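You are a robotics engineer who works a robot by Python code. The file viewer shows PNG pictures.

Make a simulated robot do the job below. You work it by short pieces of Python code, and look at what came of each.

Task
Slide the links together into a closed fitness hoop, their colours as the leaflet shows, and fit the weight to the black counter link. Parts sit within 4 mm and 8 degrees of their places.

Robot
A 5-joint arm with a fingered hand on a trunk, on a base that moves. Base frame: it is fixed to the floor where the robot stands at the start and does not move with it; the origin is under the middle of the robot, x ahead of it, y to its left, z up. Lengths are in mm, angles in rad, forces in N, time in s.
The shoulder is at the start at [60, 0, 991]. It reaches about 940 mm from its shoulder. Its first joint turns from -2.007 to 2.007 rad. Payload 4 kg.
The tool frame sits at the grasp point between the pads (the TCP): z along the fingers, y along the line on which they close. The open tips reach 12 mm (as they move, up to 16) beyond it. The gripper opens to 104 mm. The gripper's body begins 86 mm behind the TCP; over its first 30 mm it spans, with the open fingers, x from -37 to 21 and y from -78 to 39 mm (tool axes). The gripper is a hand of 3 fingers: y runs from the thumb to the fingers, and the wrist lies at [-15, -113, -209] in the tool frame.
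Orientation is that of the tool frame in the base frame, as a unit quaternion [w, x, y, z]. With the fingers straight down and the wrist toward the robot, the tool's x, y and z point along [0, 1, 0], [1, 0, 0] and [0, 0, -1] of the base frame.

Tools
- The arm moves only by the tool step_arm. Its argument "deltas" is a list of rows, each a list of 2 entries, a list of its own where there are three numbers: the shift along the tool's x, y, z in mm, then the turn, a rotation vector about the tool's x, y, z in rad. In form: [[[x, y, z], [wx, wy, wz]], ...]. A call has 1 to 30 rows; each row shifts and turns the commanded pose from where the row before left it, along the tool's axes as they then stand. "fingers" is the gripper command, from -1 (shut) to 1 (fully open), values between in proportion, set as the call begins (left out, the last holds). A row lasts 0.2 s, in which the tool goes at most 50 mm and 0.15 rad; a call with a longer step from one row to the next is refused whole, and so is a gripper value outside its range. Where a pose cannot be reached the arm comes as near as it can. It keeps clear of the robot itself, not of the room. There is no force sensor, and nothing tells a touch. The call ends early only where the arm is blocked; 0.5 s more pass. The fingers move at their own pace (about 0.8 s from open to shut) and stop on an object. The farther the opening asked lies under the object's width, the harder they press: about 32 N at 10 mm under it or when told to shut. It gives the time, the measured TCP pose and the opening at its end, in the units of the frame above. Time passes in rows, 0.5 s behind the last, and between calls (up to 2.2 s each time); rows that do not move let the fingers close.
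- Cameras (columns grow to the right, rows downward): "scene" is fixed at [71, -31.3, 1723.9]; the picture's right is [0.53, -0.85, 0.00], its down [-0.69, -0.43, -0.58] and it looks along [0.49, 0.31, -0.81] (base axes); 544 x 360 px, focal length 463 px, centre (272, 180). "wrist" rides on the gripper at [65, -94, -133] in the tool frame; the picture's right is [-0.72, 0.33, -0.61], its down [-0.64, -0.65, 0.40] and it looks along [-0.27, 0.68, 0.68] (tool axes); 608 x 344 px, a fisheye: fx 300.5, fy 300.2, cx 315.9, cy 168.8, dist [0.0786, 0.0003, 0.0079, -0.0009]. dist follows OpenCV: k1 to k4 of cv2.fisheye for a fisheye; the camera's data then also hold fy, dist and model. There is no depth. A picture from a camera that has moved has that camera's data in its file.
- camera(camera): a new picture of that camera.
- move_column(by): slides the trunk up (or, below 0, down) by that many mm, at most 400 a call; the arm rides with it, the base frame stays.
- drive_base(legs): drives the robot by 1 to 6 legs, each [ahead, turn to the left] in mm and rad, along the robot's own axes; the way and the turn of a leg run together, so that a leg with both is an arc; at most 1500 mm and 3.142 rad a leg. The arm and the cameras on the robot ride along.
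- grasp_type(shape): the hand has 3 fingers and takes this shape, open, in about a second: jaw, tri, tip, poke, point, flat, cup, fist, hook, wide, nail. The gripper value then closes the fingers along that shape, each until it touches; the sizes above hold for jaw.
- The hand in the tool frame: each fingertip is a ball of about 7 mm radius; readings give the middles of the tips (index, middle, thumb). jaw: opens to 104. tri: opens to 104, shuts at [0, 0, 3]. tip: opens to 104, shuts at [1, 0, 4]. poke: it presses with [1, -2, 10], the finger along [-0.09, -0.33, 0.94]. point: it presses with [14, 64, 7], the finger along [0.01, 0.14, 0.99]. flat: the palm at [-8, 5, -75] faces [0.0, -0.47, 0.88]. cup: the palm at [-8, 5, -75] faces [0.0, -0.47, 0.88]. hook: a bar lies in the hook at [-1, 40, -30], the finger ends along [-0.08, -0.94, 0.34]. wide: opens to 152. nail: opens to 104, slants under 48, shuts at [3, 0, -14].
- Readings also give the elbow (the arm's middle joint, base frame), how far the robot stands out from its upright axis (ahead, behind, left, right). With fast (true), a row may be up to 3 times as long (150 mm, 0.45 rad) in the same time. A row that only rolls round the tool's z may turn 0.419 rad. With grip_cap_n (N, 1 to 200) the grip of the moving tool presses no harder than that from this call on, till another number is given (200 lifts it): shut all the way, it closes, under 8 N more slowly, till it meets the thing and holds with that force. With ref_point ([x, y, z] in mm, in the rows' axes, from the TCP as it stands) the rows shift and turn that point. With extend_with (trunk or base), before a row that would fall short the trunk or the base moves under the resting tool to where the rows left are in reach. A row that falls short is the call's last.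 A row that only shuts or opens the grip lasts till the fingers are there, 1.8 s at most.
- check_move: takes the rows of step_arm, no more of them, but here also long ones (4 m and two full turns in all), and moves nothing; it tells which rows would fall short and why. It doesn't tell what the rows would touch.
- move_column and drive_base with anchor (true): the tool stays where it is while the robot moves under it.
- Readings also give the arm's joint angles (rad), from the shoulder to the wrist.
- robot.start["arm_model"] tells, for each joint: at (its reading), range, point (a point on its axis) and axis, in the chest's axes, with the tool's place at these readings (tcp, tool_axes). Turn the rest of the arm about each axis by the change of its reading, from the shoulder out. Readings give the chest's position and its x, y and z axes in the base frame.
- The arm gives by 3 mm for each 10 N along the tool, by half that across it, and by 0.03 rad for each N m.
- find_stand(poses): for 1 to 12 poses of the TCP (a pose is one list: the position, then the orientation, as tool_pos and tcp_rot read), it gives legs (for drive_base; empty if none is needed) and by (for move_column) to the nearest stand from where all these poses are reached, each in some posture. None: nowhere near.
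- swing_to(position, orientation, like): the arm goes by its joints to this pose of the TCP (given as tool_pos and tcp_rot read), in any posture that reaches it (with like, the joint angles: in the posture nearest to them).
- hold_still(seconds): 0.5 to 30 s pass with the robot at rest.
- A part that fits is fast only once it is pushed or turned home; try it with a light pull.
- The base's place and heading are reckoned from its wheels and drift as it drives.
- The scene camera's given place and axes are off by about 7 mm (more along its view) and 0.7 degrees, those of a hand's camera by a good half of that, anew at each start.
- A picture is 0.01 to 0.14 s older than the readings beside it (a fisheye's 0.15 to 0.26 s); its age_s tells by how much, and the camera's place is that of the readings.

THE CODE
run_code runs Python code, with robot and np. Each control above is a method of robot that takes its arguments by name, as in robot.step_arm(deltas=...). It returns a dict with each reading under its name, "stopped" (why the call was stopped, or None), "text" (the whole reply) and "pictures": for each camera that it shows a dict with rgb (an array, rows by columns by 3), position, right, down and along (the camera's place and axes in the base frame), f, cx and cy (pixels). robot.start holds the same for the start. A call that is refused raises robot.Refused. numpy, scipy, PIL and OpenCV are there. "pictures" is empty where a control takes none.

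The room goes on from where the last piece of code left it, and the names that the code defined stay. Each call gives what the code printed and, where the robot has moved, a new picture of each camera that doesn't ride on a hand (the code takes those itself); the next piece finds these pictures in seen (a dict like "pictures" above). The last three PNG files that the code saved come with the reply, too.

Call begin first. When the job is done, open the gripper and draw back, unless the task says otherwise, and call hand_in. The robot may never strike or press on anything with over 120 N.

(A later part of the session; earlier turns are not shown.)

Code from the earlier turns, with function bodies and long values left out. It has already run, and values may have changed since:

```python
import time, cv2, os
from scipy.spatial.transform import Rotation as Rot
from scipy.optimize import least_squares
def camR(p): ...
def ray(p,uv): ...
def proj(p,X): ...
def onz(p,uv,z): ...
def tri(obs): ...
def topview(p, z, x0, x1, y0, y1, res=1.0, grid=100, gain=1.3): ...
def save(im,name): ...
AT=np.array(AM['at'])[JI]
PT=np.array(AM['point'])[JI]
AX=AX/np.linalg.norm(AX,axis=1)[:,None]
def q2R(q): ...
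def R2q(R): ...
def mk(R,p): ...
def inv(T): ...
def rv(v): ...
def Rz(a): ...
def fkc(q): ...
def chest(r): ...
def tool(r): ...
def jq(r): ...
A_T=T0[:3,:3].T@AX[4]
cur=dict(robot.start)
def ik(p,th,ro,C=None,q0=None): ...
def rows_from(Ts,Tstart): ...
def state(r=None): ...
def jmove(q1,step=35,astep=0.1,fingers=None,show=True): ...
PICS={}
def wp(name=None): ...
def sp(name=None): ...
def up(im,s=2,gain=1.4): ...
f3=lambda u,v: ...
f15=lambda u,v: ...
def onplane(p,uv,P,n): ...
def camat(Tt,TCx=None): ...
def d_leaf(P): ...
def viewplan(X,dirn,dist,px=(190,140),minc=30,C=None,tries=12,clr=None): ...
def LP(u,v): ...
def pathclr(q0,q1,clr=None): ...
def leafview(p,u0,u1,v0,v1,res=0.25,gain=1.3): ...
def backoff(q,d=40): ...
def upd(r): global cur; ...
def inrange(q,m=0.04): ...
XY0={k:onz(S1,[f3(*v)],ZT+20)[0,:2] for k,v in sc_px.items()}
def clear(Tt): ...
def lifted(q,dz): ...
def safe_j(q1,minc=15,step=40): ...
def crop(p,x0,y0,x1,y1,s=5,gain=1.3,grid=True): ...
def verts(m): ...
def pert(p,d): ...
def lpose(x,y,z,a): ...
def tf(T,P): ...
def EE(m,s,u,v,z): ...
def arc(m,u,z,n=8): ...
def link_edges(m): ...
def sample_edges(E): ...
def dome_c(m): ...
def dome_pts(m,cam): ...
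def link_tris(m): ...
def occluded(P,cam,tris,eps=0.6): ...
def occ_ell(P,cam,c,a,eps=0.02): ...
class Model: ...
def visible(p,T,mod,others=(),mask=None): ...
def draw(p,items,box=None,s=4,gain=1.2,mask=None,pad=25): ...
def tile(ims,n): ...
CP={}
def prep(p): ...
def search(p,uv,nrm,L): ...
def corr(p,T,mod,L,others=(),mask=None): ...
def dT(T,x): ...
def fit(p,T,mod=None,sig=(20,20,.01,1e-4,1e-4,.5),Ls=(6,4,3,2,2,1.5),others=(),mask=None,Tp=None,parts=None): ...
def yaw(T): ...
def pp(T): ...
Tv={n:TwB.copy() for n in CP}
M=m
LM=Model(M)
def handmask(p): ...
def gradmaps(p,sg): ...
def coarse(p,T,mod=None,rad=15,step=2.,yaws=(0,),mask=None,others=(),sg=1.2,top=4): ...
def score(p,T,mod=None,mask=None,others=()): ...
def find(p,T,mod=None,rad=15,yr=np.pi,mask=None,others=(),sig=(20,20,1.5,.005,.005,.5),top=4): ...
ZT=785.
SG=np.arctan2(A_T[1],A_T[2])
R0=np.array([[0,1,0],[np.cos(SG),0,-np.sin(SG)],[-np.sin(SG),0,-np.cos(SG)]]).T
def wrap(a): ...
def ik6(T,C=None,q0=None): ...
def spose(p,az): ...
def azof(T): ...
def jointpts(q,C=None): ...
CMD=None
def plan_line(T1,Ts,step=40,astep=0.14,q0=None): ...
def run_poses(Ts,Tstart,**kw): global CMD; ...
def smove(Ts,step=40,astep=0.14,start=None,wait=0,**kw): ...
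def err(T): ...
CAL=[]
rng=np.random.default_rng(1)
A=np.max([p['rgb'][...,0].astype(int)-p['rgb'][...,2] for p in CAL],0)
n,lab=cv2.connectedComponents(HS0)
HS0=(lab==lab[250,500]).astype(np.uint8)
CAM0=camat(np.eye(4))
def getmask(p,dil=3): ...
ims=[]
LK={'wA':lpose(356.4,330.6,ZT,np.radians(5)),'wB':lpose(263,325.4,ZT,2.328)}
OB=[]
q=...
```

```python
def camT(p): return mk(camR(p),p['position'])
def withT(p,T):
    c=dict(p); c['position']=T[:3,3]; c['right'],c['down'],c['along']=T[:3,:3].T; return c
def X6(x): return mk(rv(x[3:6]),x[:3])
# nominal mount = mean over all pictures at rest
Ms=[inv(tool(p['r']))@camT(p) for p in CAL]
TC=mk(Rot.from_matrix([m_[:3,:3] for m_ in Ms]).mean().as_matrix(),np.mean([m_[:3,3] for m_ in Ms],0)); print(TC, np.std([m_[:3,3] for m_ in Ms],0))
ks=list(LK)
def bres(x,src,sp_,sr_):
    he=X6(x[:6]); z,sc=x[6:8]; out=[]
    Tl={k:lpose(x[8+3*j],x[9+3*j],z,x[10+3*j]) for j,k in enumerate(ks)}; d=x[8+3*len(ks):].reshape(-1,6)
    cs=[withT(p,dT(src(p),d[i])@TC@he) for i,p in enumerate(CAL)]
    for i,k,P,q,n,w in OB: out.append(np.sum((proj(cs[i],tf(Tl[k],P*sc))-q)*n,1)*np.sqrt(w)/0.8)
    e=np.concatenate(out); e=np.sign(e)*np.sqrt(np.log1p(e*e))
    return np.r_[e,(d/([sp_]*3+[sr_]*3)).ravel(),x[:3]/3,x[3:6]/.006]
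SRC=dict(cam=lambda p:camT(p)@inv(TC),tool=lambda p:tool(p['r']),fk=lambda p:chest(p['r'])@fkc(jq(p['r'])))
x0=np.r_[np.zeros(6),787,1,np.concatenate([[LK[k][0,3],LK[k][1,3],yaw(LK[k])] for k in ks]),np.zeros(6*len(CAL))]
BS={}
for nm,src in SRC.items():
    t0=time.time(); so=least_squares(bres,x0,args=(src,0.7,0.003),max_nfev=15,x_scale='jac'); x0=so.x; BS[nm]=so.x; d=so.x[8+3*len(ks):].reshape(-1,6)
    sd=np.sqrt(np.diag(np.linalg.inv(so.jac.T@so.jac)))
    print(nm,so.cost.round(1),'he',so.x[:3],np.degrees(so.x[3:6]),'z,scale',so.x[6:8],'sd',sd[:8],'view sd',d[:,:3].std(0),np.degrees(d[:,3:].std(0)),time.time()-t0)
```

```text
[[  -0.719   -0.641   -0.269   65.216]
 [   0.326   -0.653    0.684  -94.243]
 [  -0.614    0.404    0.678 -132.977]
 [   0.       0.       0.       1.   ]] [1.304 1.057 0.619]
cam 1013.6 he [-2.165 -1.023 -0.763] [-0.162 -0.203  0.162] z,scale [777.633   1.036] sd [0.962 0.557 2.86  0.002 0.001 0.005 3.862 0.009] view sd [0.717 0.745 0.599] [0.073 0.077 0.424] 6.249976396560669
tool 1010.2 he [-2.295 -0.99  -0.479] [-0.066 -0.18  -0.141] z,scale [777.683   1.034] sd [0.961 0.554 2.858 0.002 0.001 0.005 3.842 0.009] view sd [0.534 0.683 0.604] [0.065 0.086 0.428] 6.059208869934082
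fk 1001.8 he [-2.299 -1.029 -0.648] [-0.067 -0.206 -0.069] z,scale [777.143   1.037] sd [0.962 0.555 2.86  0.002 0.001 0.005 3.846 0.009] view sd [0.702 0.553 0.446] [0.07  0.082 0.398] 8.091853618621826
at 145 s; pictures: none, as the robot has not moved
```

```python
NEW=[]
for P,az in [([330,260,ZT+260],1.5),([450,330,ZT+230],0.8),([470,400,ZT+110],0.3),([420,250,ZT+85],0.3),([330,230,ZT+85],0.3),([300,250,ZT+250],0.3),([250,300,ZT+150],1.8),([230,420,ZT+90],1.8),([330,440,ZT+90],1.8),([330,420,ZT+220],1.2)]:
    T=spose(P,az); smove(T,wait=3); p=wp(); NEW.append(p)
he=X6(BS['fk'][:6]); 
for j,k in enumerate(ks): LK[k]=lpose(BS['fk'][8+3*j],BS['fk'][9+3*j],787,BS['fk'][10+3*j])
for p in NEW:
    i=len(CAL); CAL.append(p); mk_=getmask(p); c=withT(p,camT(p)@he)
    for k,T in LK.items():
        u=proj(c,tf(T,[0,0,20]))[0]
        if not(30<u[0]<420 and 25<u[1]<320) or mk_[int(u[1]),int(u[0])]: continue
        Tf,inf=find(c,T,rad=10,yr=0.03,mask=mk_,sig=(20,20,5,.01,.01,.5),top=1)
        print(i,k,pp(Tf),inf['sc'],inf['inl'])
        if inf['sc']>0.55: 
            _,P,q,n,w=corr(c,Tf,LM,1.5,(),mk_); OB.append((i,k,P,q,n,w))
def bres(x,src,sp_,sr_):
    he=X6(x[:6]); z,sc=x[6:8]; out=[]
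    Tl={k:lpose(x[8+3*j],x[9+3*j],z,x[10+3*j]) for j,k in enumerate(ks)}; d=x[8+3*len(ks):].reshape(-1,6)
    cs=[withT(p,dT(src(p),d[i])@TC@he) for i,p in enumerate(CAL)]
    for i,k,P,q,n,w in OB: out.append(np.sum((proj(cs[i],tf(Tl[k],P*sc))-q)*n,1)*np.sqrt(w)/1.2)
    e=np.concatenate(out); e=np.sign(e)*np.sqrt(np.log1p(e*e*2)/2)
    return np.r_[e,(d/([sp_]*3+[sr_,sr_,0.007])).ravel(),x[:3]/3,x[3:6]/.006]
x0=np.r_[BS['fk'],np.zeros(60)]
for nm,src in SRC.items():
    t0=time.time(); so=least_squares(bres,x0,args=(src,0.8,0.003),max_nfev=12,x_scale='jac'); x0=so.x; BS[nm]=so.x; d=so.x[8+3*len(ks):].reshape(-1,6)
    sd=np.sqrt(np.diag(np.linalg.inv(so.jac.T@so.jac)))
    print(nm,so.cost.round(1),'he',so.x[:3],np.degrees(so.x[3:6]),'z,scale',so.x[6:8],'sd',sd[:8],'view sd',d[:,:3].std(0),np.degrees(d[:,3:].std(0)),time.time()-t0)
print(np.c_[d[:,:3],np.degrees(d[:,3:])].round(2))
```

```text
12 wA [348.5 329.8 790.1 | yaw 5.5 tilt 0.3 0.3] 0.74 0.83
12 wB [261.5 324.4 792.5 | yaw 133.6 tilt -0.2 -0.5] 0.72 0.66
12 pC [214.9 413.8 790.3 | yaw -77.3 tilt 0.1 -0.2] 0.71 0.76
12 pB [276.8 496.5 789.4 | yaw -70.4 tilt 0.5 -0.0] 0.71 0.78
12 vA [371.1 490.2 785.5 | yaw -99.0 tilt 0.4 -0.0] 0.69 0.79
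13 wA [353.1 332.0 789.1 | yaw 5.2 tilt 0.0 -0.2] 0.77 0.71
13 wB [265.4 326.6 788.0 | yaw 134.1 tilt 0.1 -0.3] 0.73 0.82
13 pC [217.7 416.4 786.8 | yaw -76.0 tilt 0.2 -0.1] 0.63 0.83
13 pB [282.4 497.6 792.6 | yaw -68.3 tilt 0.0 -0.0] 0.71 0.8
13 vA [373.9 489.8 790.9 | yaw -98.1 tilt 0.1 0.2] 0.72 0.75
14 pB [282.0 499.7 787.8 | yaw -69.3 tilt 0.4 0.1] 0.67 0.77
14 vA [374.7 491.5 787.6 | yaw -98.2 tilt 0.3 0.6] 0.75 0.88
15 wA [352.2 329.8 785.7 | yaw 5.1 tilt 0.2 -0.2] 0.83 0.67
15 wB [264.6 324.9 785.6 | yaw 133.5 tilt -0.0 -0.7] 0.78 0.87
16 wA [351.0 330.6 785.3 | yaw 5.5 tilt 0.4 0.1] 0.75 0.64
16 wB [264.4 325.0 786.6 | yaw 133.5 tilt -0.3 0.3] 0.84 0.9
16 pC [218.3 413.9 788.1 | yaw -77.2 tilt 0.4 0.5] 0.71 0.64
17 wA [350.0 331.5 791.7 | yaw 5.6 tilt 0.2 0.1] 0.73 0.71
17 wB [263.2 326.8 792.7 | yaw 133.9 tilt -0.0 -0.5] 0.77 0.66
17 pC [217.0 415.5 792.0 | yaw -76.8 tilt 0.3 -0.1] 0.71 0.72
17 pB [278.4 496.5 792.6 | yaw -70.1 tilt 0.2 0.2] 0.76 0.81
18 pC [214.1 413.5 788.2 | yaw -77.5 tilt 0.6 -0.2] 0.81 0.82
19 wB [259.0 327.3 785.6 | yaw 133.4 tilt 0.2 0.6] 0.82 0.69
19 pC [211.9 417.2 785.2 | yaw -77.1 tilt 0.1 -0.1] 0.72 0.77
20 wA [350.5 333.1 786.9 | yaw 5.4 tilt 0.2 -0.3] 0.8 0.81
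20 wB [263.4 328.0 786.0 | yaw 133.6 tilt -0.2 -0.2] 0.78 0.83
20 pC [216.5 417.7 786.3 | yaw -77.0 tilt 0.4 0.0] 0.75 0.81
20 pB [278.8 499.1 788.3 | yaw -69.6 tilt 0.4 -0.2] 0.78 0.75
21 wA [350.3 332.8 789.7 | yaw 5.0 tilt -0.1 -0.0] 0.7 0.78
21 wB [263.0 328.2 790.5 | yaw 133.7 tilt 0.1 -0.0] 0.69 0.74
21 pC [215.9 417.5 789.9 | yaw -76.6 tilt 0.1 -0.2] 0.76 0.74
21 pB [278.0 498.8 793.9 | yaw -69.7 tilt 0.0 0.1] 0.77 0.81
21 vA [370.2 491.1 792.3 | yaw -97.6 tilt 0.3 0.1] 0.74 0.71
cam 816.3 he [-2.149 -0.502 -0.637] [-0.121 -0.233  0.124] z,scale [780.32    1.026] sd [0.947 0.427 2.858 0.001 0.001 0.003 3.071 0.002] view sd [0.67  0.607 0.543] [0.072 0.067 0.332] 17.605066537857056
tool 818.0 he [-2.011 -0.396 -0.138] [-0.053 -0.277  0.075] z,scale [778.494   1.031] sd [0.948 0.428 2.855 0.001 0.001 0.003 3.074 0.002] view sd [0.57  0.692 0.539] [0.093 0.068 0.333] 15.43797755241394
fk 807.5 he [-2.009 -0.505 -0.446] [-0.082 -0.28   0.093] z,scale [779.211   1.03 ] sd [0.949 0.428 2.857 0.001 0.001 0.003 3.073 0.002] view sd [0.589 0.43  0.433] [0.074 0.07  0.312] 20.37837314605713
[[ 0.94 -1.04  1.21 -0.13  0.03  0.14]
 [ 0.99  0.5   0.11 -0.02 -0.11  0.01]
 [-0.73 -0.17  0.22 -0.06  0.02  0.15]
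 [ 0.74 -0.48 -0.33 -0.2   0.06  0.43]
 [-0.47  0.54 -0.77 -0.21 -0.07 -0.6 ]
 [-1.01  0.7  -0.11 -0.05  0.05 -0.56]
 [-0.43  0.1  -0.36 -0.06  0.07 -0.4 ]
 [-0.35 -0.63  0.07 -0.05 -0.   -0.33]
 [ 0.3  -0.12 -0.13 -0.1  -0.01 -0.58]
 [-0.09  0.42  0.33 -0.05 -0.08  0.1 ]
 [-0.53  0.4   0.5  -0.03 -0.01  0.45]
 [ 1.19  0.52  0.17 -0.02 -0.06  0.61]
 [ 0.32  0.24  0.17  0.04 -0.02  0.1 ]
 [-0.37 -0.07 -0.22 -0.08  0.16  0.01]
 [ 0.11 -0.51 -0.4  -0.14 -0.01  0.01]
 [ 0.41  0.18  0.1  -0.07 -0.04  0.01]
 [ 0.34  0.11  0.57 -0.05 -0.03  0.06]
 [-0.7  -0.41  0.19  0.03  0.1  -0.01]
 [ 0.04 -0.31 -0.29 -0.05  0.04  0.15]
 [-0.17 -0.02 -0.7   0.13  0.11  0.06]
 [-0.55 -0.15 -0.41 -0.08  0.14  0.04]
 [ 0.03  0.2   0.08  0.03  0.06  0.01]]
at 163 s; pictures: scene
```

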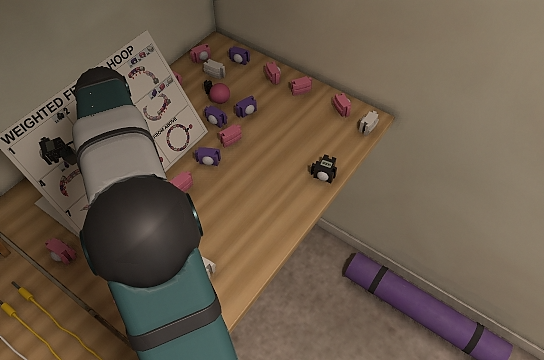

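```python
for nm in ['c1','c2','c3']:
    p=PICS[nm]; i=len(CAL); CAL.append(p)
    _,P,q,n,w=corr(CP[nm],Tv[nm],LM,1.5); OB.append((i,'wB',P,q,n,w*0.3))
x0=np.r_[BS['fk'],np.zeros(18)]
for nm in ['cam','fk']:
    so=least_squares(bres,x0,args=(SRC[nm],0.7,0.002),max_nfev=25,x_scale='jac'); x0=so.x; BS[nm]=so.x; d=so.x[8+3*len(ks):].reshape(-1,6)
    sd=np.sqrt(np.diag(np.linalg.inv(so.jac.T@so.jac)))
    print(nm,so.cost.round(1),'he',so.x[:3],np.degrees(so.x[3:6]),'z,scale',so.x[6:8],'sd',sd[:8],'view sd',d[:,:3].std(0),np.degrees(d[:,3:].std(0)))
    print(np.c_[d[:,:3],np.degrees(d[:,3:])].round(2)[-3:])
```

```text
cam 840.6 he [-1.944 -0.304 -1.201] [-0.097 -0.217  0.129] z,scale [780.93    1.025] sd [0.38  0.314 0.494 0.001 0.001 0.002 0.558 0.002] view sd [0.711 0.625 0.549] [0.047 0.04  0.319]
[[-1.08 -0.53 -0.08  0.02  0.01  0.24]
 [ 0.01 -0.82  1.07  0.02 -0.01  0.17]
 [-1.02  0.54  0.17  0.    0.04  0.06]]
fk 824.0 he [-1.821 -0.266 -1.724] [-0.064 -0.248  0.086] z,scale [781.067   1.028] sd [0.381 0.314 0.493 0.001 0.001 0.002 0.557 0.002] view sd [0.579 0.426 0.418] [0.043 0.044 0.303]
[[ 0.04 -0.07 -0.51  0.04 -0.02  0.24]
 [-0.04 -0.28 -0.23 -0.02  0.01  0.27]
 [-0.34 -0.13 -0.23 -0.02  0.03 -0.14]]
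at 163 s; pictures: none, as the robot has not moved
```

```python
xb=0.5*(BS['cam']+BS['fk']); HE=X6(xb[:6]); ZT=781.0; SC=xb[7]
M={k:v*SC for k,v in M.items()}; LM=Model(M); print({k:round(float(v),2) for k,v in M.items()})
for j,k in enumerate(ks): LK[k]=lpose(xb[8+3*j],xb[9+3*j],ZT,xb[10+3*j])
TCH=TC@HE; CAM0=camat(np.eye(4),TCH)
def avgT(Ts,w):
    w=np.array(w,float)/sum(w); return mk(Rot.from_matrix([T[:3,:3] for T in Ts]).mean(w).as_matrix(),sum(T[:3,3]*a for T,a in zip(Ts,w)))
def est(r=None):
    r=cur if r is None else r
    return avgT([tool(r),chest(r)@fkc(jq(r))],[.45,.55])
def shot(name=None,hold=0.5):
    if hold: upd(robot.hold_still(seconds=hold))
    p=wp(); Tt=avgT([tool(cur),chest(cur)@fkc(jq(cur)),camT(p)@inv(TC)],[.3,.4,.3])
    c=withT(p,Tt@TCH); c['Tt']=Tt; c['mask']=getmask(p)
    if name: PICS[name]=c
    return c
T=spose([385,290,ZT+85],0.3); smove(T,wait=2); p=shot()
def meas(p):
    # tool pose from the two white links as a rigid body
    parts=[(inv(LK['wA'])@LK[k],LM) for k in('wA','wB')]
    Tf,inf=fit(p,LK['wA'],parts=parts,sig=(20,20,20,.003,.003,.5),Ls=(5,3,2,1.5,1.5),mask=p['mask'])
    return LK['wA']@inv(Tf)@p['Tt'],inf
Tm,inf=meas(p); print(inf); Tc=T.copy(); T00=Tm.copy()
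def show(Tm,Tc): print('cmd',(Tc[:3,3]-T[:3,3]).round(2),'%.2f'%np.degrees(azof(Tc)-azof(T)),'| seen',(Tm[:3,3]-T00[:3,3]).round(2),'%.2f'%np.degrees(azof(Tm)-azof(T00)),'| est',(est()[:3,3]-T[:3,3]).round(2),'%.2f'%np.degrees(azof(est())-azof(T)))
show(Tm,Tc)
for d in [(0,0,0,0),(0,0,0,0),(.5,0,0,0),(.5,0,0,0),(1,0,0,0),(-.5,0,0,0),(-.5,0,0,0),(-1,0,0,0),(0,.5,0,0),(0,.5,0,0),(0,1,0,0),(0,-.5,0,0),(0,-.5,0,0),(0,-1,0,0),(0,0,-5,0),(0,0,5,0),(0,0,0,1),(0,0,0,1),(0,0,0,-1),(0,0,0,-1)]:
    Tn=mk(Rz(np.radians(d[3]))@Tc[:3,:3],Tc[:3,3]+d[:3]); run_poses([Tn,Tn],Tc); Tc=Tn
    p=shot(); Tm,inf=meas(p); show(Tm,Tc)
```

```text
{'R': 165.96, 't': 26.09, 'H': 37.59, 'g': 0.21, 'rp': 4.54, 'r0': 16.66, 'r1': 25.35, 'w': 12.86, 'l': 7.17, 'ht': 4.67, 'w2': 10.27, 'l2': 7.13, 'dt': 0.0, 'n': 7.19, 'n2': 4.4, 'sn': 8.0, 'sw': 13.82, 'sl': 8.51, 'dc': -1.41, 'da': 9.33, 'db': 14.63, 'dh': 14.45, 'dz': 18.68}
{'n': 452, 'inl': 0.73, 'rms': 0.33, 'sd': array([0.116, 0.125, 0.318, 0.003, 0.002, 0.001])}
cmd [0. 0. 0.] 0.00 | seen [0. 0. 0.] 0.00 | est [-1.07  1.08 -0.37] -0.04
cmd [0. 0. 0.] 0.00 | seen [0.06 0.01 0.2 ] 0.02 | est [-1.11  1.08 -0.31] -0.01
cmd [0. 0. 0.] 0.00 | seen [0.07 0.04 0.19] 0.03 | est [-1.11  1.08 -0.31] -0.01
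cmd [0.5 0.  0. ] 0.00 | seen [ 1.45 -0.15 -0.13] 0.01 | est [-0.1   1.09 -1.03] -0.01
cmd [1. 0. 0.] 0.00 | seen [ 1.99 -0.86 -0.33] 0.01 | est [-0.17 -0.05 -0.78] -0.01
cmd [2. 0. 0.] 0.00 | seen [ 3.44 -1.03 -0.48] 0.01 | est [ 2.24 -0.24 -1.25] 0.06
cmd [1.5 0.  0. ] 0.00 | seen [ 2.54 -1.42 -0.56] 0.02 | est [ 0.93  0.61 -1.12] -0.01
cmd [1. 0. 0.] 0.00 | seen [ 2.55 -1.41 -0.6 ] 0.02 | est [ 0.97  0.61 -1.12] -0.01
cmd [0. 0. 0.] 0.00 | seen [ 1.72 -1.77  0.16] 0.02 | est [-0.08 -0.41 -1.07] -0.01
cmd [0.  0.5 0. ] 0.00 | seen [ 1.69 -1.62 -0.01] 0.02 | est [-0.08 -0.41 -1.07] -0.01
cmd [0. 1. 0.] 0.00 | seen [ 1.21 -0.58 -0.03] 0.01 | est [-0.79  0.37 -0.87] 0.02
cmd [0. 2. 0.] 0.00 | seen [ 1.55 -0.17  0.33] 0.01 | est [ 0.03  1.13 -0.22] -0.01
cmd [0.  1.5 0. ] 0.00 | seen [ 1.58 -0.16  0.38] 0.01 | est [ 0.03  1.13 -0.22] -0.01
cmd [0. 1. 0.] 0.00 | seen [ 1.3  -1.39  0.24] -0.00 | est [-0.89  0.12 -0.57] -0.01
cmd [0. 0. 0.] 0.00 | seen [ 1.26 -1.4   0.24] 0.01 | est [-0.89  0.12 -0.62] -0.01
cmd [ 0.  0. -5.] 0.00 | seen [ 1.06 -2.55 -4.98] 0.01 | est [-1.42 -1.37 -5.74] -0.01
cmd [0. 0. 0.] 0.00 | seen [ 0.69 -2.04 -0.3 ] 0.01 | est [-1.27 -0.41 -0.44] -0.01
cmd [0. 0. 0.] 1.00 | seen [ 1.66 -1.41 -0.42] 0.76 | est [-0.34 -0.38 -1.23] 0.85
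cmd [0. 0. 0.] 2.00 | seen [ 0.88 -1.98 -0.25] 1.76 | est [-1.06 -0.54 -1.69] 1.77
cmd [0. 0. 0.] 1.00 | seen [ 0.88 -1.58 -0.23] 1.00 | est [-1.14 -0.15 -1.59] 1.00
cmd [0. 0. 0.] -0.00 | seen [ 1.37 -2.09 -0.56] 0.01 | est [-0.52 -0.7  -1.77] 0.04
at 186 s; pictures: scene
```

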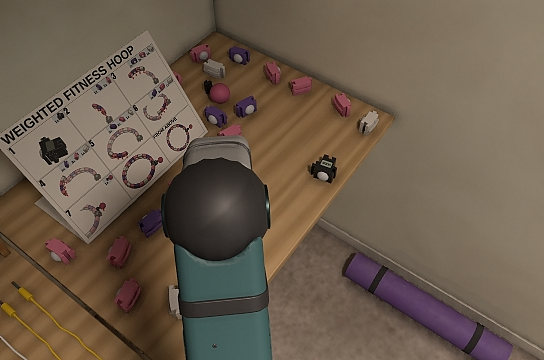

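```python
def gval(w): return float(np.clip(w/52-1,-1,1))
def gpose(TL,fx,fz,w,var=2,fy=0.):
    """tool pose that puts the middle of the two fingertips at (fx,fy,fz) of the link frame"""
    R=Rz(yaw(TL)+(np.pi if var==2 else 0))@R0
    F=TL[:3,3]+Rz(yaw(TL))@np.array([fx,fy,fz])
    return mk(R,F-R@np.array([-2.5,w/2+7.5,4.0]))
def flat(T): return lpose(T[0,3],T[1,3],ZT,yaw(T))
def near(k,r=130): return [(T,MODS.get(j,LM)) for j,T in LK.items() if j!=k and np.linalg.norm(T[:2,3]-LK[k][:2,3])<r]
MODS={}
def locate(p,k,rad=8,yr=0.03,setz=True):
    T,inf=find(p,LK[k],MODS.get(k,LM),rad=rad,yr=yr,mask=p['mask'],others=near(k),sig=(20,20,1.0,.003,.003,.5),top=2)
    print(k,pp(T),'sc',inf['sc'],'inl',inf['inl'],'n',inf['n'])
    return T,inf
k='wB'
Th=gpose(LK[k],-34,62,56)
smove(Th,fingers=gval(56),wait=1); p=shot(); T,inf=locate(p,k); LK[k]=flat(T); a=draw(p,[(T,LM)],(200,130,400,320))
print(err(Th))
T1=gpose(LK[k],-34,14,56); smove(T1,step=15,wait=1); p=shot(); T,inf=locate(p,k); print(err(T1),cur['fingertips'])
print(tf(inv(T)@p['Tt'],cur['fingertips']))
save(tile([a,draw(p,[(T,LM)],(200,130,400,320))],2),'a.png')
```

```text
wB [263.4 326.0 781.0 | yaw 133.5 tilt 0.0 -0.1] sc 0.78 inl 0.81 n 223
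[ 2.62  1.35  0.24  0.17 -0.06 -0.3 ]
wB [262.8 324.8 780.5 | yaw 133.3 tilt -0.0 -0.0] sc 0.81 inl 0.83 n 161
[-0.6  -2.95  1.24 -0.14  0.13 -0.02] [[6.3, 34.8, 4.4], [-10.6, 34.9, 3.6], [0.0, -36.4, 2.7]]
[[-32.814  -7.231  15.297]
 [-33.486   9.662  15.954]
 [ 23.032  -0.765  59.472]]
at 190 s; pictures: scene, a.png
```

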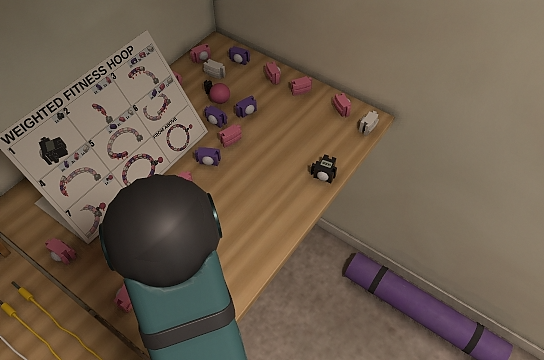

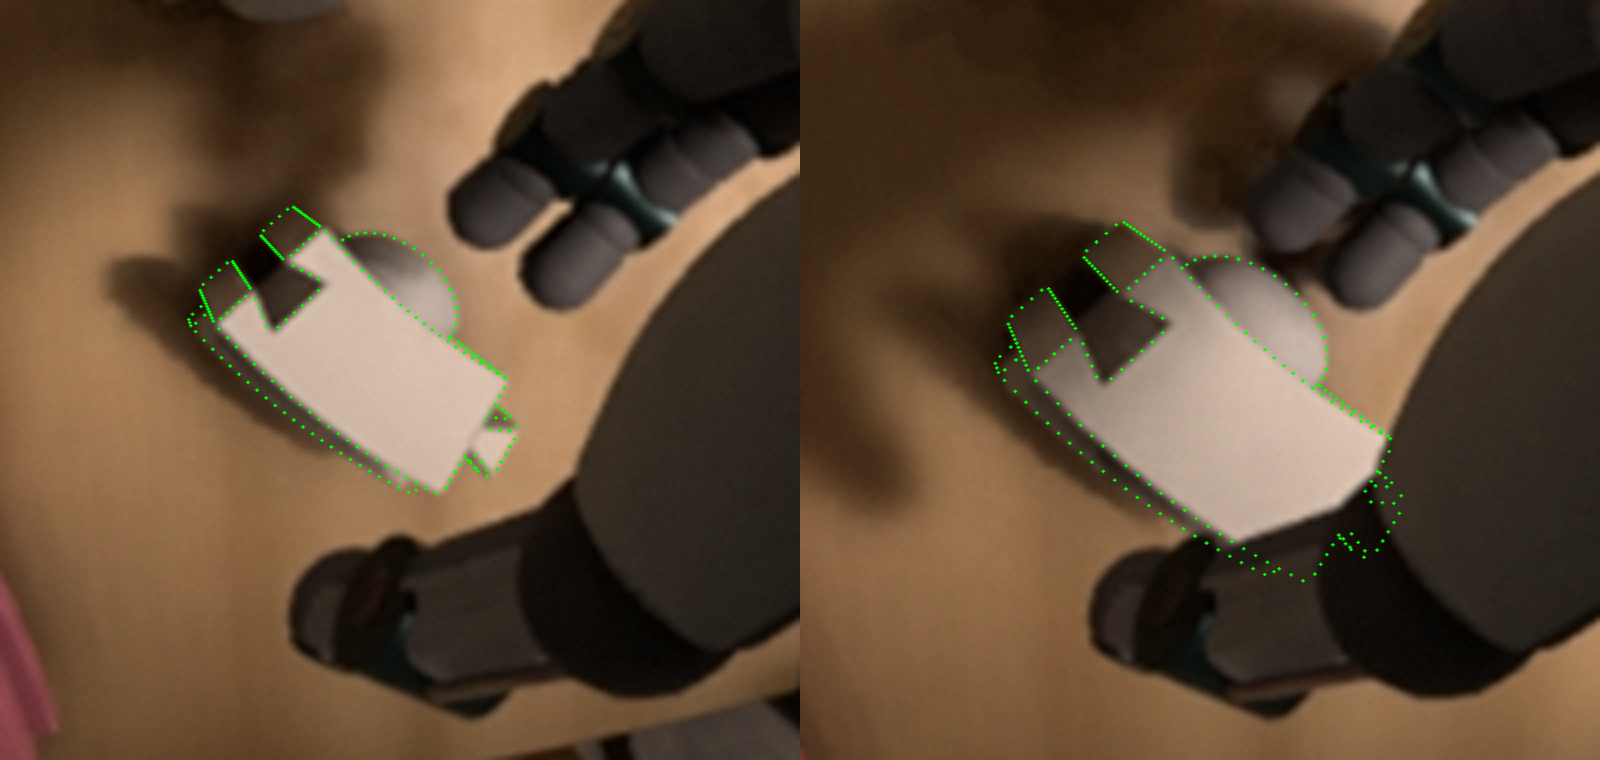

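```python
def nudge(d,dyaw=0.,step=10,wait=1,pivot=None,n=None,**kw):
    Ta=spose(est()[:3,3],azof(est())) if abs(state()[1])<0.03 else est()
    d=np.array(d,float); n=n or max(1,int(np.ceil(max(np.linalg.norm(d)/step,abs(dyaw)/0.12)))); pv=Ta[:3,3] if pivot is None else np.array(pivot)
    Ts=[mk(Rz(dyaw*i/n)@Ta[:3,:3],pv+Rz(dyaw*i/n)@(Ta[:3,3]-pv)+d*i/n) for i in range(1,n+1)]
    return run_poses(Ts+[Ts[-1]]*wait,Ta,**kw)
def toward(Tdes,Tnow,**kw): return nudge(Tdes[:3,3]-Tnow[:3,3],wrap(azof(Tdes)-azof(Tnow)),**kw)
def tips(T,p): return tf(inv(T)@p['Tt'],p['r']['fingertips']).round(1).tolist()
LK[k]=T.copy(); TL=lpose(*T[:3,3],yaw(T))
Ta=gpose(TL,-30,8.5,56); toward(Ta,p['Tt'],step=4); p=shot(); T,inf=locate(p,k,rad=4); print(tips(T,p)); ims=[draw(p,[(T,LM)],(220,150,380,310),5)]
TL=lpose(*T[:3,3],yaw(T))
Tb=gpose(TL,-28.5,8.3,48); toward(Tb,p['Tt'],n=1,wait=2,fingers=gval(48),grip_cap_n=12); p=shot(); T,inf=locate(p,k,rad=4); print(tips(T,p),cur['grip_width']); ims.append(draw(p,[(T,LM)],(220,150,380,310),5))
save(tile(ims,2),'a.png')
```

```text
wB [263.0 325.2 780.8 | yaw 133.2 tilt -0.1 -0.1] sc 0.75 inl 0.88 n 146
[[-28.8, -8.4, 8.4], [-29.4, 8.5, 9.0], [27.1, -2.4, 52.5]]
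wB [261.8 326.0 780.4 | yaw 134.2 tilt -0.1 -0.1] sc 0.73 inl 0.86 n 129
[[-29.1, -8.9, 8.8], [-29.5, 8.6, 8.8], [19.4, -4.1, 47.5]] 48.0
at 193 s; pictures: scene, a.png
```

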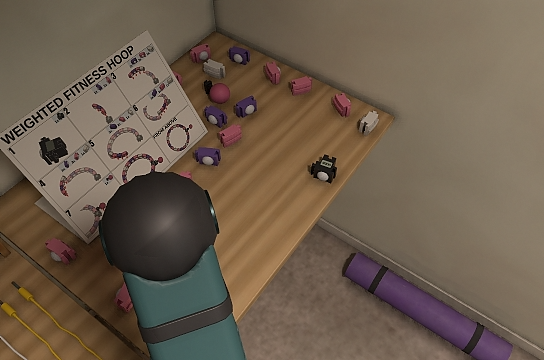

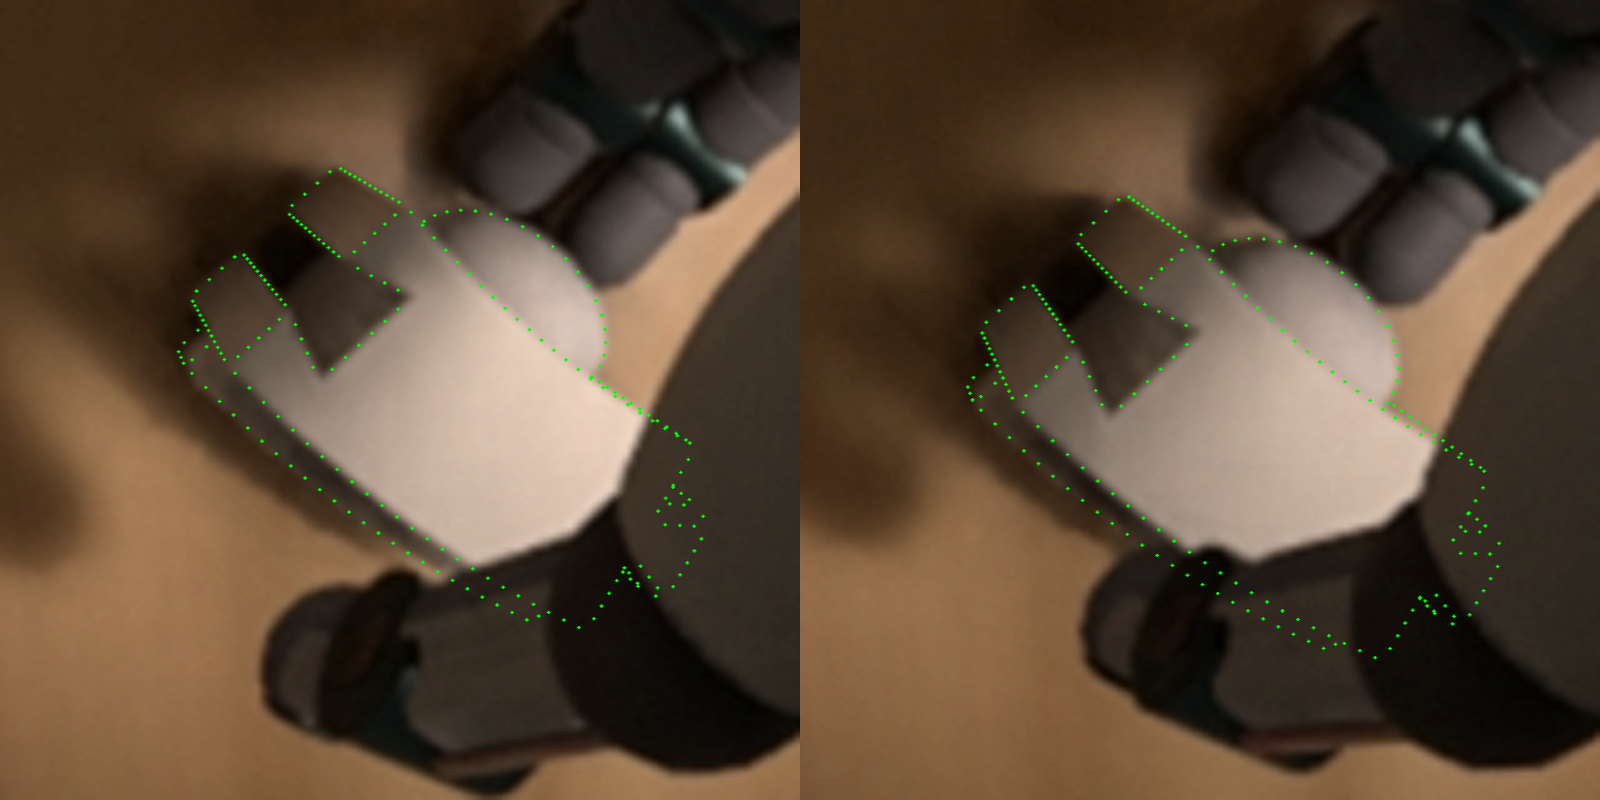

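```python
def held(p,Tl,mod=None,sig=(3,3,3,.1,.1,.1),Ls=(5,4,3,2,1.5,1.5),others=()):
    return fit(p,Tl,mod,sig=sig,Ls=Ls,mask=p['mask'],others=others)
nudge([0,0,-1.5],wait=1)
upd(robot.step_arm(deltas=[[[0,0,0],[0,0,0]]]*4,fingers=gval(30),grip_cap_n=12))
p=shot(); T2,inf=held(p,T); print(pp(T2),inf,tips(T2,p),cur['grip_width'],cur['fingertips']); ims=[draw(p,[(T2,LM)],(220,150,380,310),5)]
G=inv(p['Tt'])@T2
nudge([0,0,12],step=4); p=shot(); T3,inf=held(p,p['Tt']@G); print(pp(T3),inf,tips(T3,p),cur['grip_width'],cur['fingertips']); ims.append(draw(p,[(T3,LM)],(220,150,380,310),5))
save(tile(ims,2),'a.png')
```

```text
[260.7 328.1 780.8 | yaw 133.4 tilt -0.7 1.3] {'n': 117, 'inl': 0.81, 'rms': 0.38, 'sd': array([0.451, 0.364, 1.095, 0.008, 0.009, 0.011])} [[-26.0, -9.0, 12.3], [-26.8, 8.6, 12.1], [12.2, -3.4, 42.8]] 35.5 [[5.9, 22.9, 3.9], [-11.7, 23.9, 3.7], [-0.4, -25.9, 3.6]]
[259.5 332.9 797.3 | yaw 131.0 tilt 2.0 -5.5] {'n': 119, 'inl': 0.3, 'rms': 0.35, 'sd': array([0.545, 0.629, 1.127, 0.018, 0.013, 0.009])} [[-26.7, -7.2, 10.4], [-27.4, 9.9, 10.3], [11.2, 0.6, 35.2]] 31.1 [[5.5, 22.4, 4.2], [-11.6, 22.3, 3.8], [-0.2, -23.2, 2.7]]
at 197 s; pictures: scene, a.png
```

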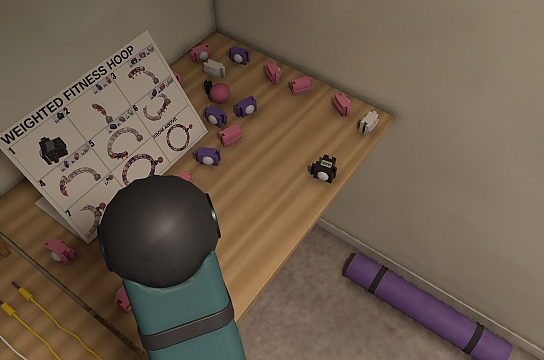

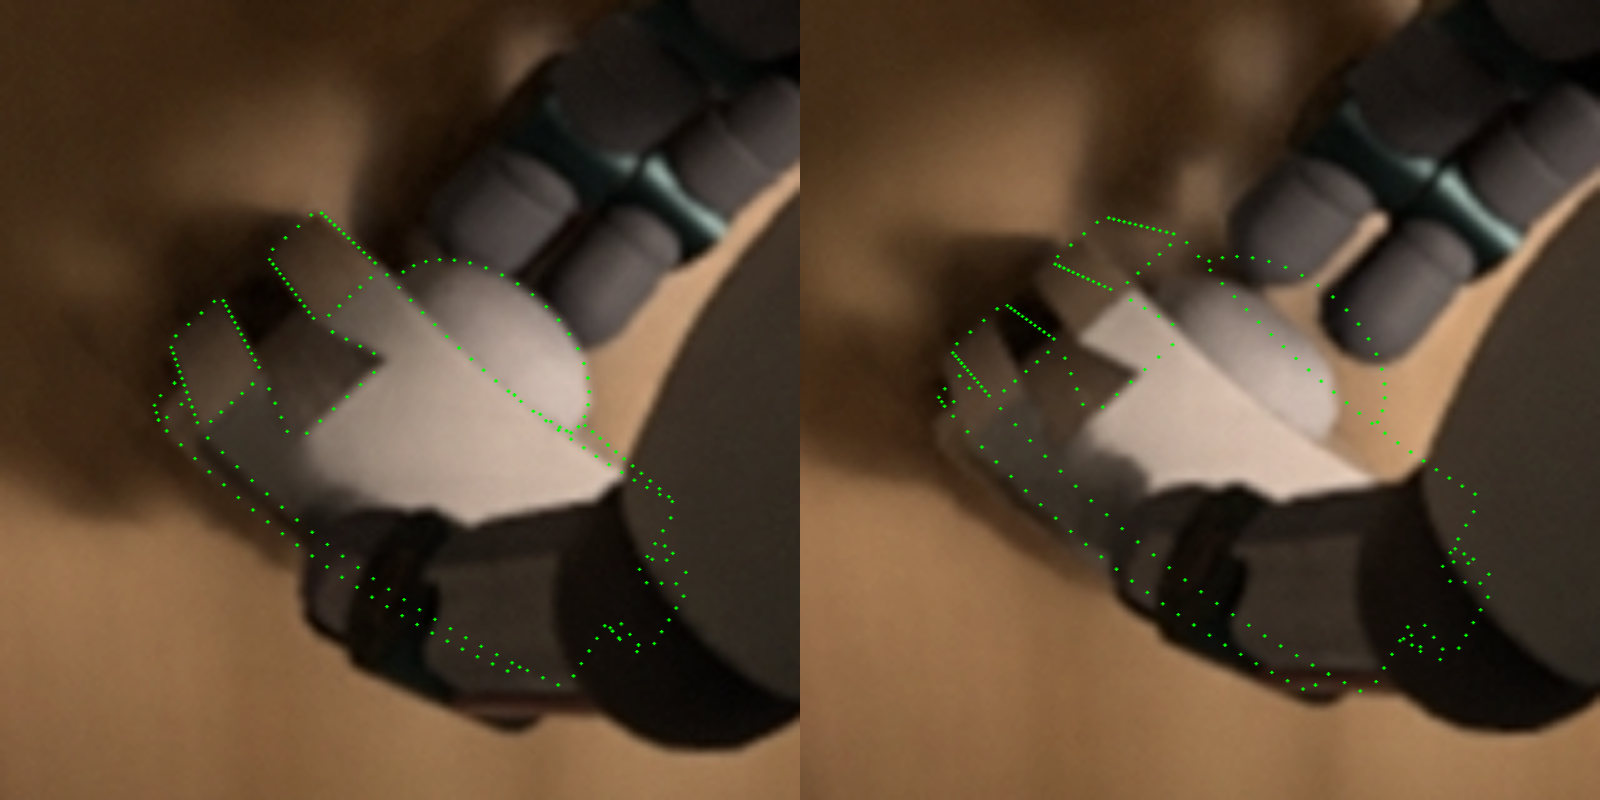

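```python
nudge([0,0,40],fingers=gval(56),step=15); smove(spose([430,330,ZT+140],0.6))
ims=[]
for sh in ['tip','nail','tri','wide','hook','cup','poke','point']:
    r=upd(robot.grasp_type(shape=sh)); print(sh,r['grip_width'],r['fingertips'])
    for g in ([0.1,-0.1,-0.3,-0.5] if sh in('tip','nail','tri') else [-0.2,-0.5,-0.8] if sh in ('wide','hook','cup') else [-0.5]):
        r=upd(robot.step_arm(deltas=[[[0,0,0],[0,0,0]]]*3,fingers=g)); print('   ',g,r['grip_width'],r['fingertips'])
        if g in(-0.3,) or (g==-0.5 and sh not in('tip','nail','tri')): ims.append(up(wp()['rgb'][80:,220:],1.2,1.6))
upd(robot.grasp_type(shape='jaw'))
save(tile(ims,4),'a.png')
```

```text
tip 100.1 [[0.3, 54.5, 3.7], [-9.0, -3.6, -45.1], [0.0, -60.2, 2.2]]
    0.1 56.7 [[-0.4, 36.5, 3.6], [-9.2, -3.8, -46.8], [0.4, -35.8, 3.1]]
    -0.1 46.7 [[0.3, 30.4, 4.4], [-9.2, -3.8, -46.8], [0.7, -30.7, 3.1]]
    -0.3 33.1 [[-0.4, 23.6, 4.1], [-9.2, -3.8, -46.8], [0.3, -24.6, 2.8]]
    -0.5 23.5 [[-0.4, 20.0, 4.1], [-9.2, -3.8, -46.8], [0.0, -19.0, 2.7]]
nail 96.3 [[0.1, 58.1, 3.2], [-9.2, -3.8, -46.8], [0.5, -57.1, 2.6]]
    0.1 57.2 [[-0.5, 35.1, -6.8], [-9.2, -3.8, -46.8], [0.1, -36.1, -7.6]]
    -0.1 47.0 [[0.6, 31.2, -14.4], [-9.2, -3.8, -46.8], [1.6, -31.4, -15.1]]
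    -0.3 36.7 [[1.9, 24.6, -13.3], [-9.2, -3.8, -46.8], [1.0, -27.2, -15.5]]
    -0.5 25.6 [[1.4, 20.3, -14.6], [-9.2, -3.8, -46.8], [1.7, -21.5, -14.8]]
tri 95.3 [[8.4, 56.6, 2.7], [-8.9, 53.3, 4.6], [1.1, -58.4, 1.7]]
    0.1 58.1 [[8.1, 35.9, 3.9], [-9.4, 36.0, 4.3], [-1.1, -36.0, 2.8]]
    -0.1 46.3 [[8.9, 31.2, 3.5], [-9.0, 30.7, 4.2], [0.0, -30.5, 3.0]]
    -0.3 36.5 [[9.2, 25.0, 4.2], [-8.9, 24.9, 4.6], [0.0, -24.8, 3.2]]
    -0.5 24.5 [[8.5, 20.2, 3.9], [-7.7, 20.3, 4.4], [0.5, -19.7, 2.6]]
wide 147.4 [[6.4, 79.8, -11.4], [-10.4, 80.0, -10.9], [-0.4, -81.7, -12.5]]
    -0.2 60.6 [[6.2, 36.7, 4.2], [-11.1, 36.9, 4.2], [-0.1, -38.5, 3.3]]
    -0.5 39.3 [[6.6, 26.2, 4.8], [-11.3, 26.1, 3.6], [0.0, -27.4, 3.1]]
    -0.8 14.4 [[5.1, 15.3, 4.2], [-10.7, 13.6, 4.2], [1.1, -15.3, 3.1]]
hook 39.7 [[8.2, 35.4, -14.9], [-10.6, 39.7, -8.3], [48.9, 48.6, -41.5]]
    -0.2 15.8 [[8.2, 8.7, -38.1], [-10.7, 9.6, -32.9], [50.0, 49.2, -41.7]]
    -0.5 10.0 [[6.5, 6.4, -42.8], [-9.9, 5.7, -39.8], [48.3, 47.9, -41.8]]
    -0.8 3.8 [[6.2, 2.1, -50.8], [-10.0, 1.3, -46.9], [48.3, 47.9, -41.8]]
cup 51.5 [[19.3, 95.1, -23.0], [-9.1, 104.7, -18.2], [53.6, 42.1, -35.3]]
    -0.2 31.7 [[16.2, 79.9, -11.1], [-9.0, 88.4, -2.8], [53.1, 41.3, -35.8]]
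    -0.5 15.7 [[14.6, 71.7, -6.1], [-8.8, 81.8, 1.0], [54.0, 41.8, -35.2]]
    -0.8 6.1 [[14.2, 61.5, -2.3], [-9.0, 68.3, 6.0], [54.0, 41.8, -35.2]]
poke 0.0 [[1.1, 9.8, 6.0], [-9.3, -2.9, -44.7], [37.5, 39.2, -31.2]]
    -0.5 0.0 [[0.3, 10.7, 5.6], [-8.5, -4.0, -46.8], [36.4, 39.0, -29.7]]
point 0.0 [[14.1, 65.6, -1.7], [-10.7, -7.4, -52.3], [19.6, 33.4, -26.9]]
    -0.5 0.0 [[14.0, 63.2, -0.4], [-9.4, -6.2, -57.2], [17.9, 31.1, -26.8]]
at 255 s; pictures: scene, a.png
```

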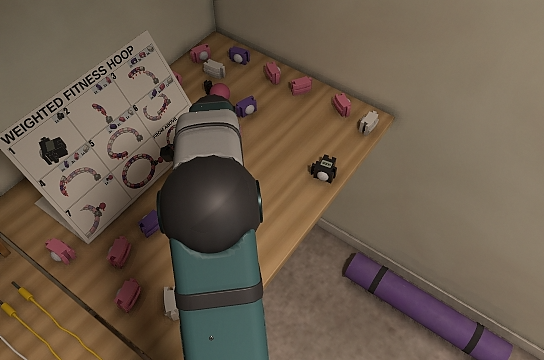

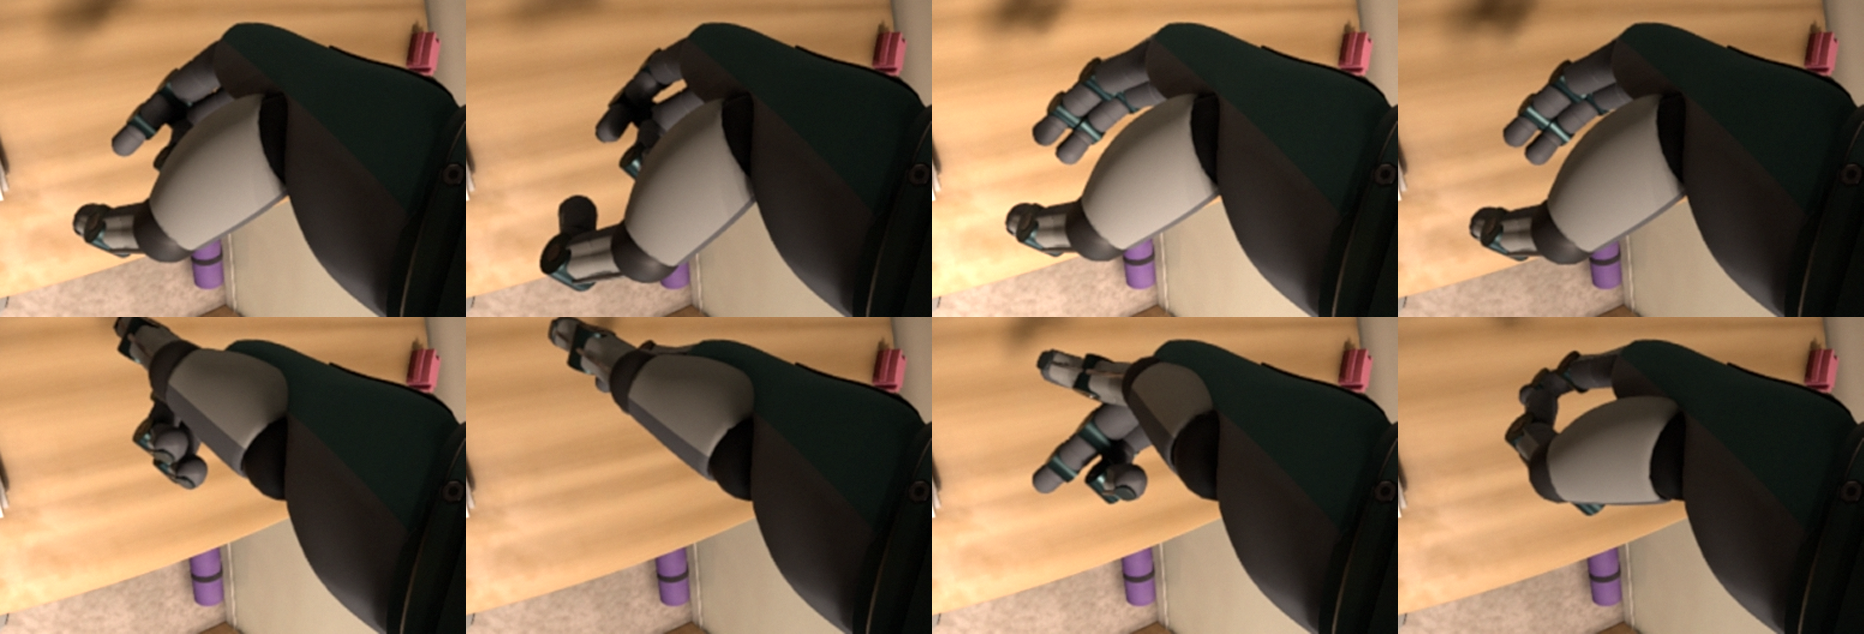

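```python
upd(robot.grasp_type(shape='tri'))
def gpose(TL,fx,fz,w,var=2,fy=0.):
    R=Rz(yaw(TL)+(np.pi if var==2 else 0))@R0
    F=TL[:3,3]+Rz(yaw(TL))@np.array([fx,fy,fz])
    return mk(R,F-R@np.array([0,w/2+7.5,4.2]))
k='wA'; ims=[]
smove(gpose(LK[k],33,62,46,1),fingers=gval(46),wait=1); p=shot(); T,inf=locate(p,k); LK[k]=flat(T)
toward(gpose(T,31,17,46,1),p['Tt'],step=15); p=shot(); T,inf=locate(p,k,rad=4); print(tips(T,p),cur['grip_width'])
toward(gpose(T,23.5,8.5,cur['grip_width'],1),p['Tt'],step=4); p=shot(); T,inf=locate(p,k,rad=4); print(tips(T,p)); ims.append(draw(p,[(T,LM)],(220,150,380,310),4))
nudge([0,0,-1.5],n=1,wait=3,fingers=gval(26),grip_cap_n=12)
p=shot(); T2,inf=held(p,T); print(pp(T2),inf,tips(T2,p),cur['grip_width'],cur['fingertips']); ims.append(draw(p,[(T2,LM)],(220,150,380,310),4))
G=inv(p['Tt'])@T2
nudge([0,0,8],step=4); p=shot(); T3,inf=held(p,p['Tt']@G); print(pp(T3),inf,tips(T3,p),cur['grip_width'],cur['fingertips']); ims.append(draw(p,[(T3,LM)],(220,150,380,310),4))
save(tile(ims,3),'a.png')
```

```text
wA [352.0 330.1 780.6 | yaw 5.0 tilt 0.0 -0.0] sc 0.79 inl 0.84 n 236
wA [351.6 329.8 781.1 | yaw 4.8 tilt 0.0 -0.0] sc 0.63 inl 0.77 n 167
[[30.0, 7.7, 18.2], [29.6, -9.5, 17.0], [-17.9, -1.4, 55.6]] 46.0
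wA [352.4 330.0 780.5 | yaw 4.9 tilt 0.0 -0.0] sc 0.64 inl 0.67 n 141
[[23.8, 9.2, 11.2], [23.2, -8.0, 10.0], [-24.2, 0.6, 48.6]]
[353.8 328.2 780.0 | yaw 6.1 tilt -3.9 -2.1] {'n': 129, 'inl': 0.31, 'rms': 0.45, 'sd': array([0.574, 0.639, 2.201, 0.015, 0.018, 0.014])} [[14.3, 8.7, 17.4], [14.4, -7.8, 15.1], [-20.7, -0.4, 44.7]] 31.1 [[7.8, 18.9, 2.8], [-8.8, 20.0, 3.4], [-0.4, -25.7, 3.3]]
[353.6 328.8 786.8 | yaw -1.5 tilt -4.3 -4.6] {'n': 126, 'inl': 0.33, 'rms': 0.39, 'sd': array([0.665, 0.652, 2.024, 0.016, 0.018, 0.014])} [[11.2, 9.8, 19.7], [13.1, -5.5, 16.5], [-13.8, -2.7, 42.7]] 23.4 [[7.9, 14.9, 2.5], [-7.7, 16.3, 3.8], [0.0, -20.5, 2.0]]
at 264 s; pictures: scene, a.png
```

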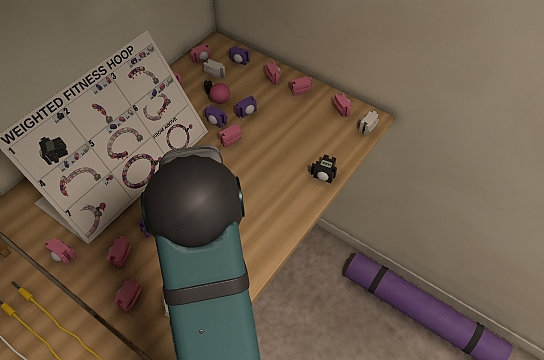

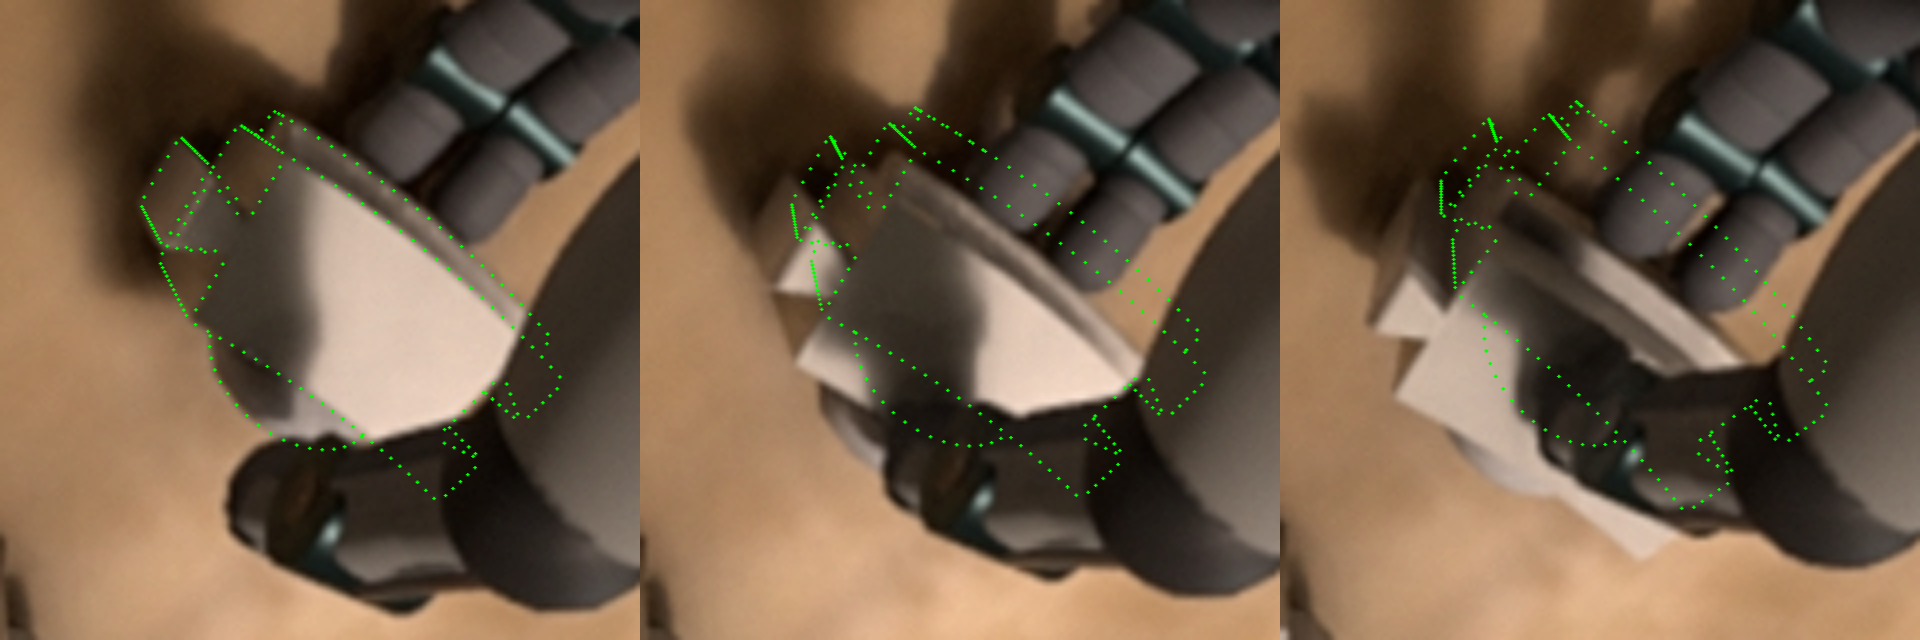

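```python
nudge([0,0,10],fingers=gval(60),step=5); nudge([0,0,50],step=20)
smove(spose([400,300,ZT+110],0.3)); p=shot()
for k in('wA','wB'):
    T,inf=locate(p,k,rad=20,yr=0.4); LK[k]=flat(T)
save(draw(p,[(LK[k],LM) for k in('wA','wB')],s=4),'a.png')
smove(spose([230,400,ZT+230],1.1))
r=upd(robot.drive_base(legs=[[420,0]])); print(r['text'])
```

```text
wA [339.4 329.6 780.9 | yaw 3.7 tilt 0.0 -0.0] sc 0.8 inl 0.7 n 208
wB [254.6 332.6 780.4 | yaw 134.2 tilt -0.0 -0.1] sc 0.78 inl 0.83 n 242
time_s: 272.2
tool_pos: [660.3, 405.7, 1009.5]
tcp_rot: [-0.072, 0.219, 0.924, -0.307]
grip_width: 58.2
shape: tri
fingertips: [[8.3, 36.3, 4.7], [-8.0, 37.0, 3.2], [-0.1, -38.2, 2.8]]
joint angles: [-1.138, 0.332, 0.0, 1.789, 0.0, 1.014, 0.04]
elbow: [556.8, 133.1, 1398.9]
trunk travel left (down, up): [-604.0, 386.0]
robot x, y, heading: [436.1, 3.1, 0.005]
stands out: [308.0, 286.0, 482.0, 326.0]
chest position: [437.2, 2.5, 1091.0]
chest axes: [[1.0, 0.0086, -0.0004], [-0.0086, 1.0, -0.0002], [0.0004, 0.0002, 1.0]]
at 272 s; pictures: scene, a.png
```

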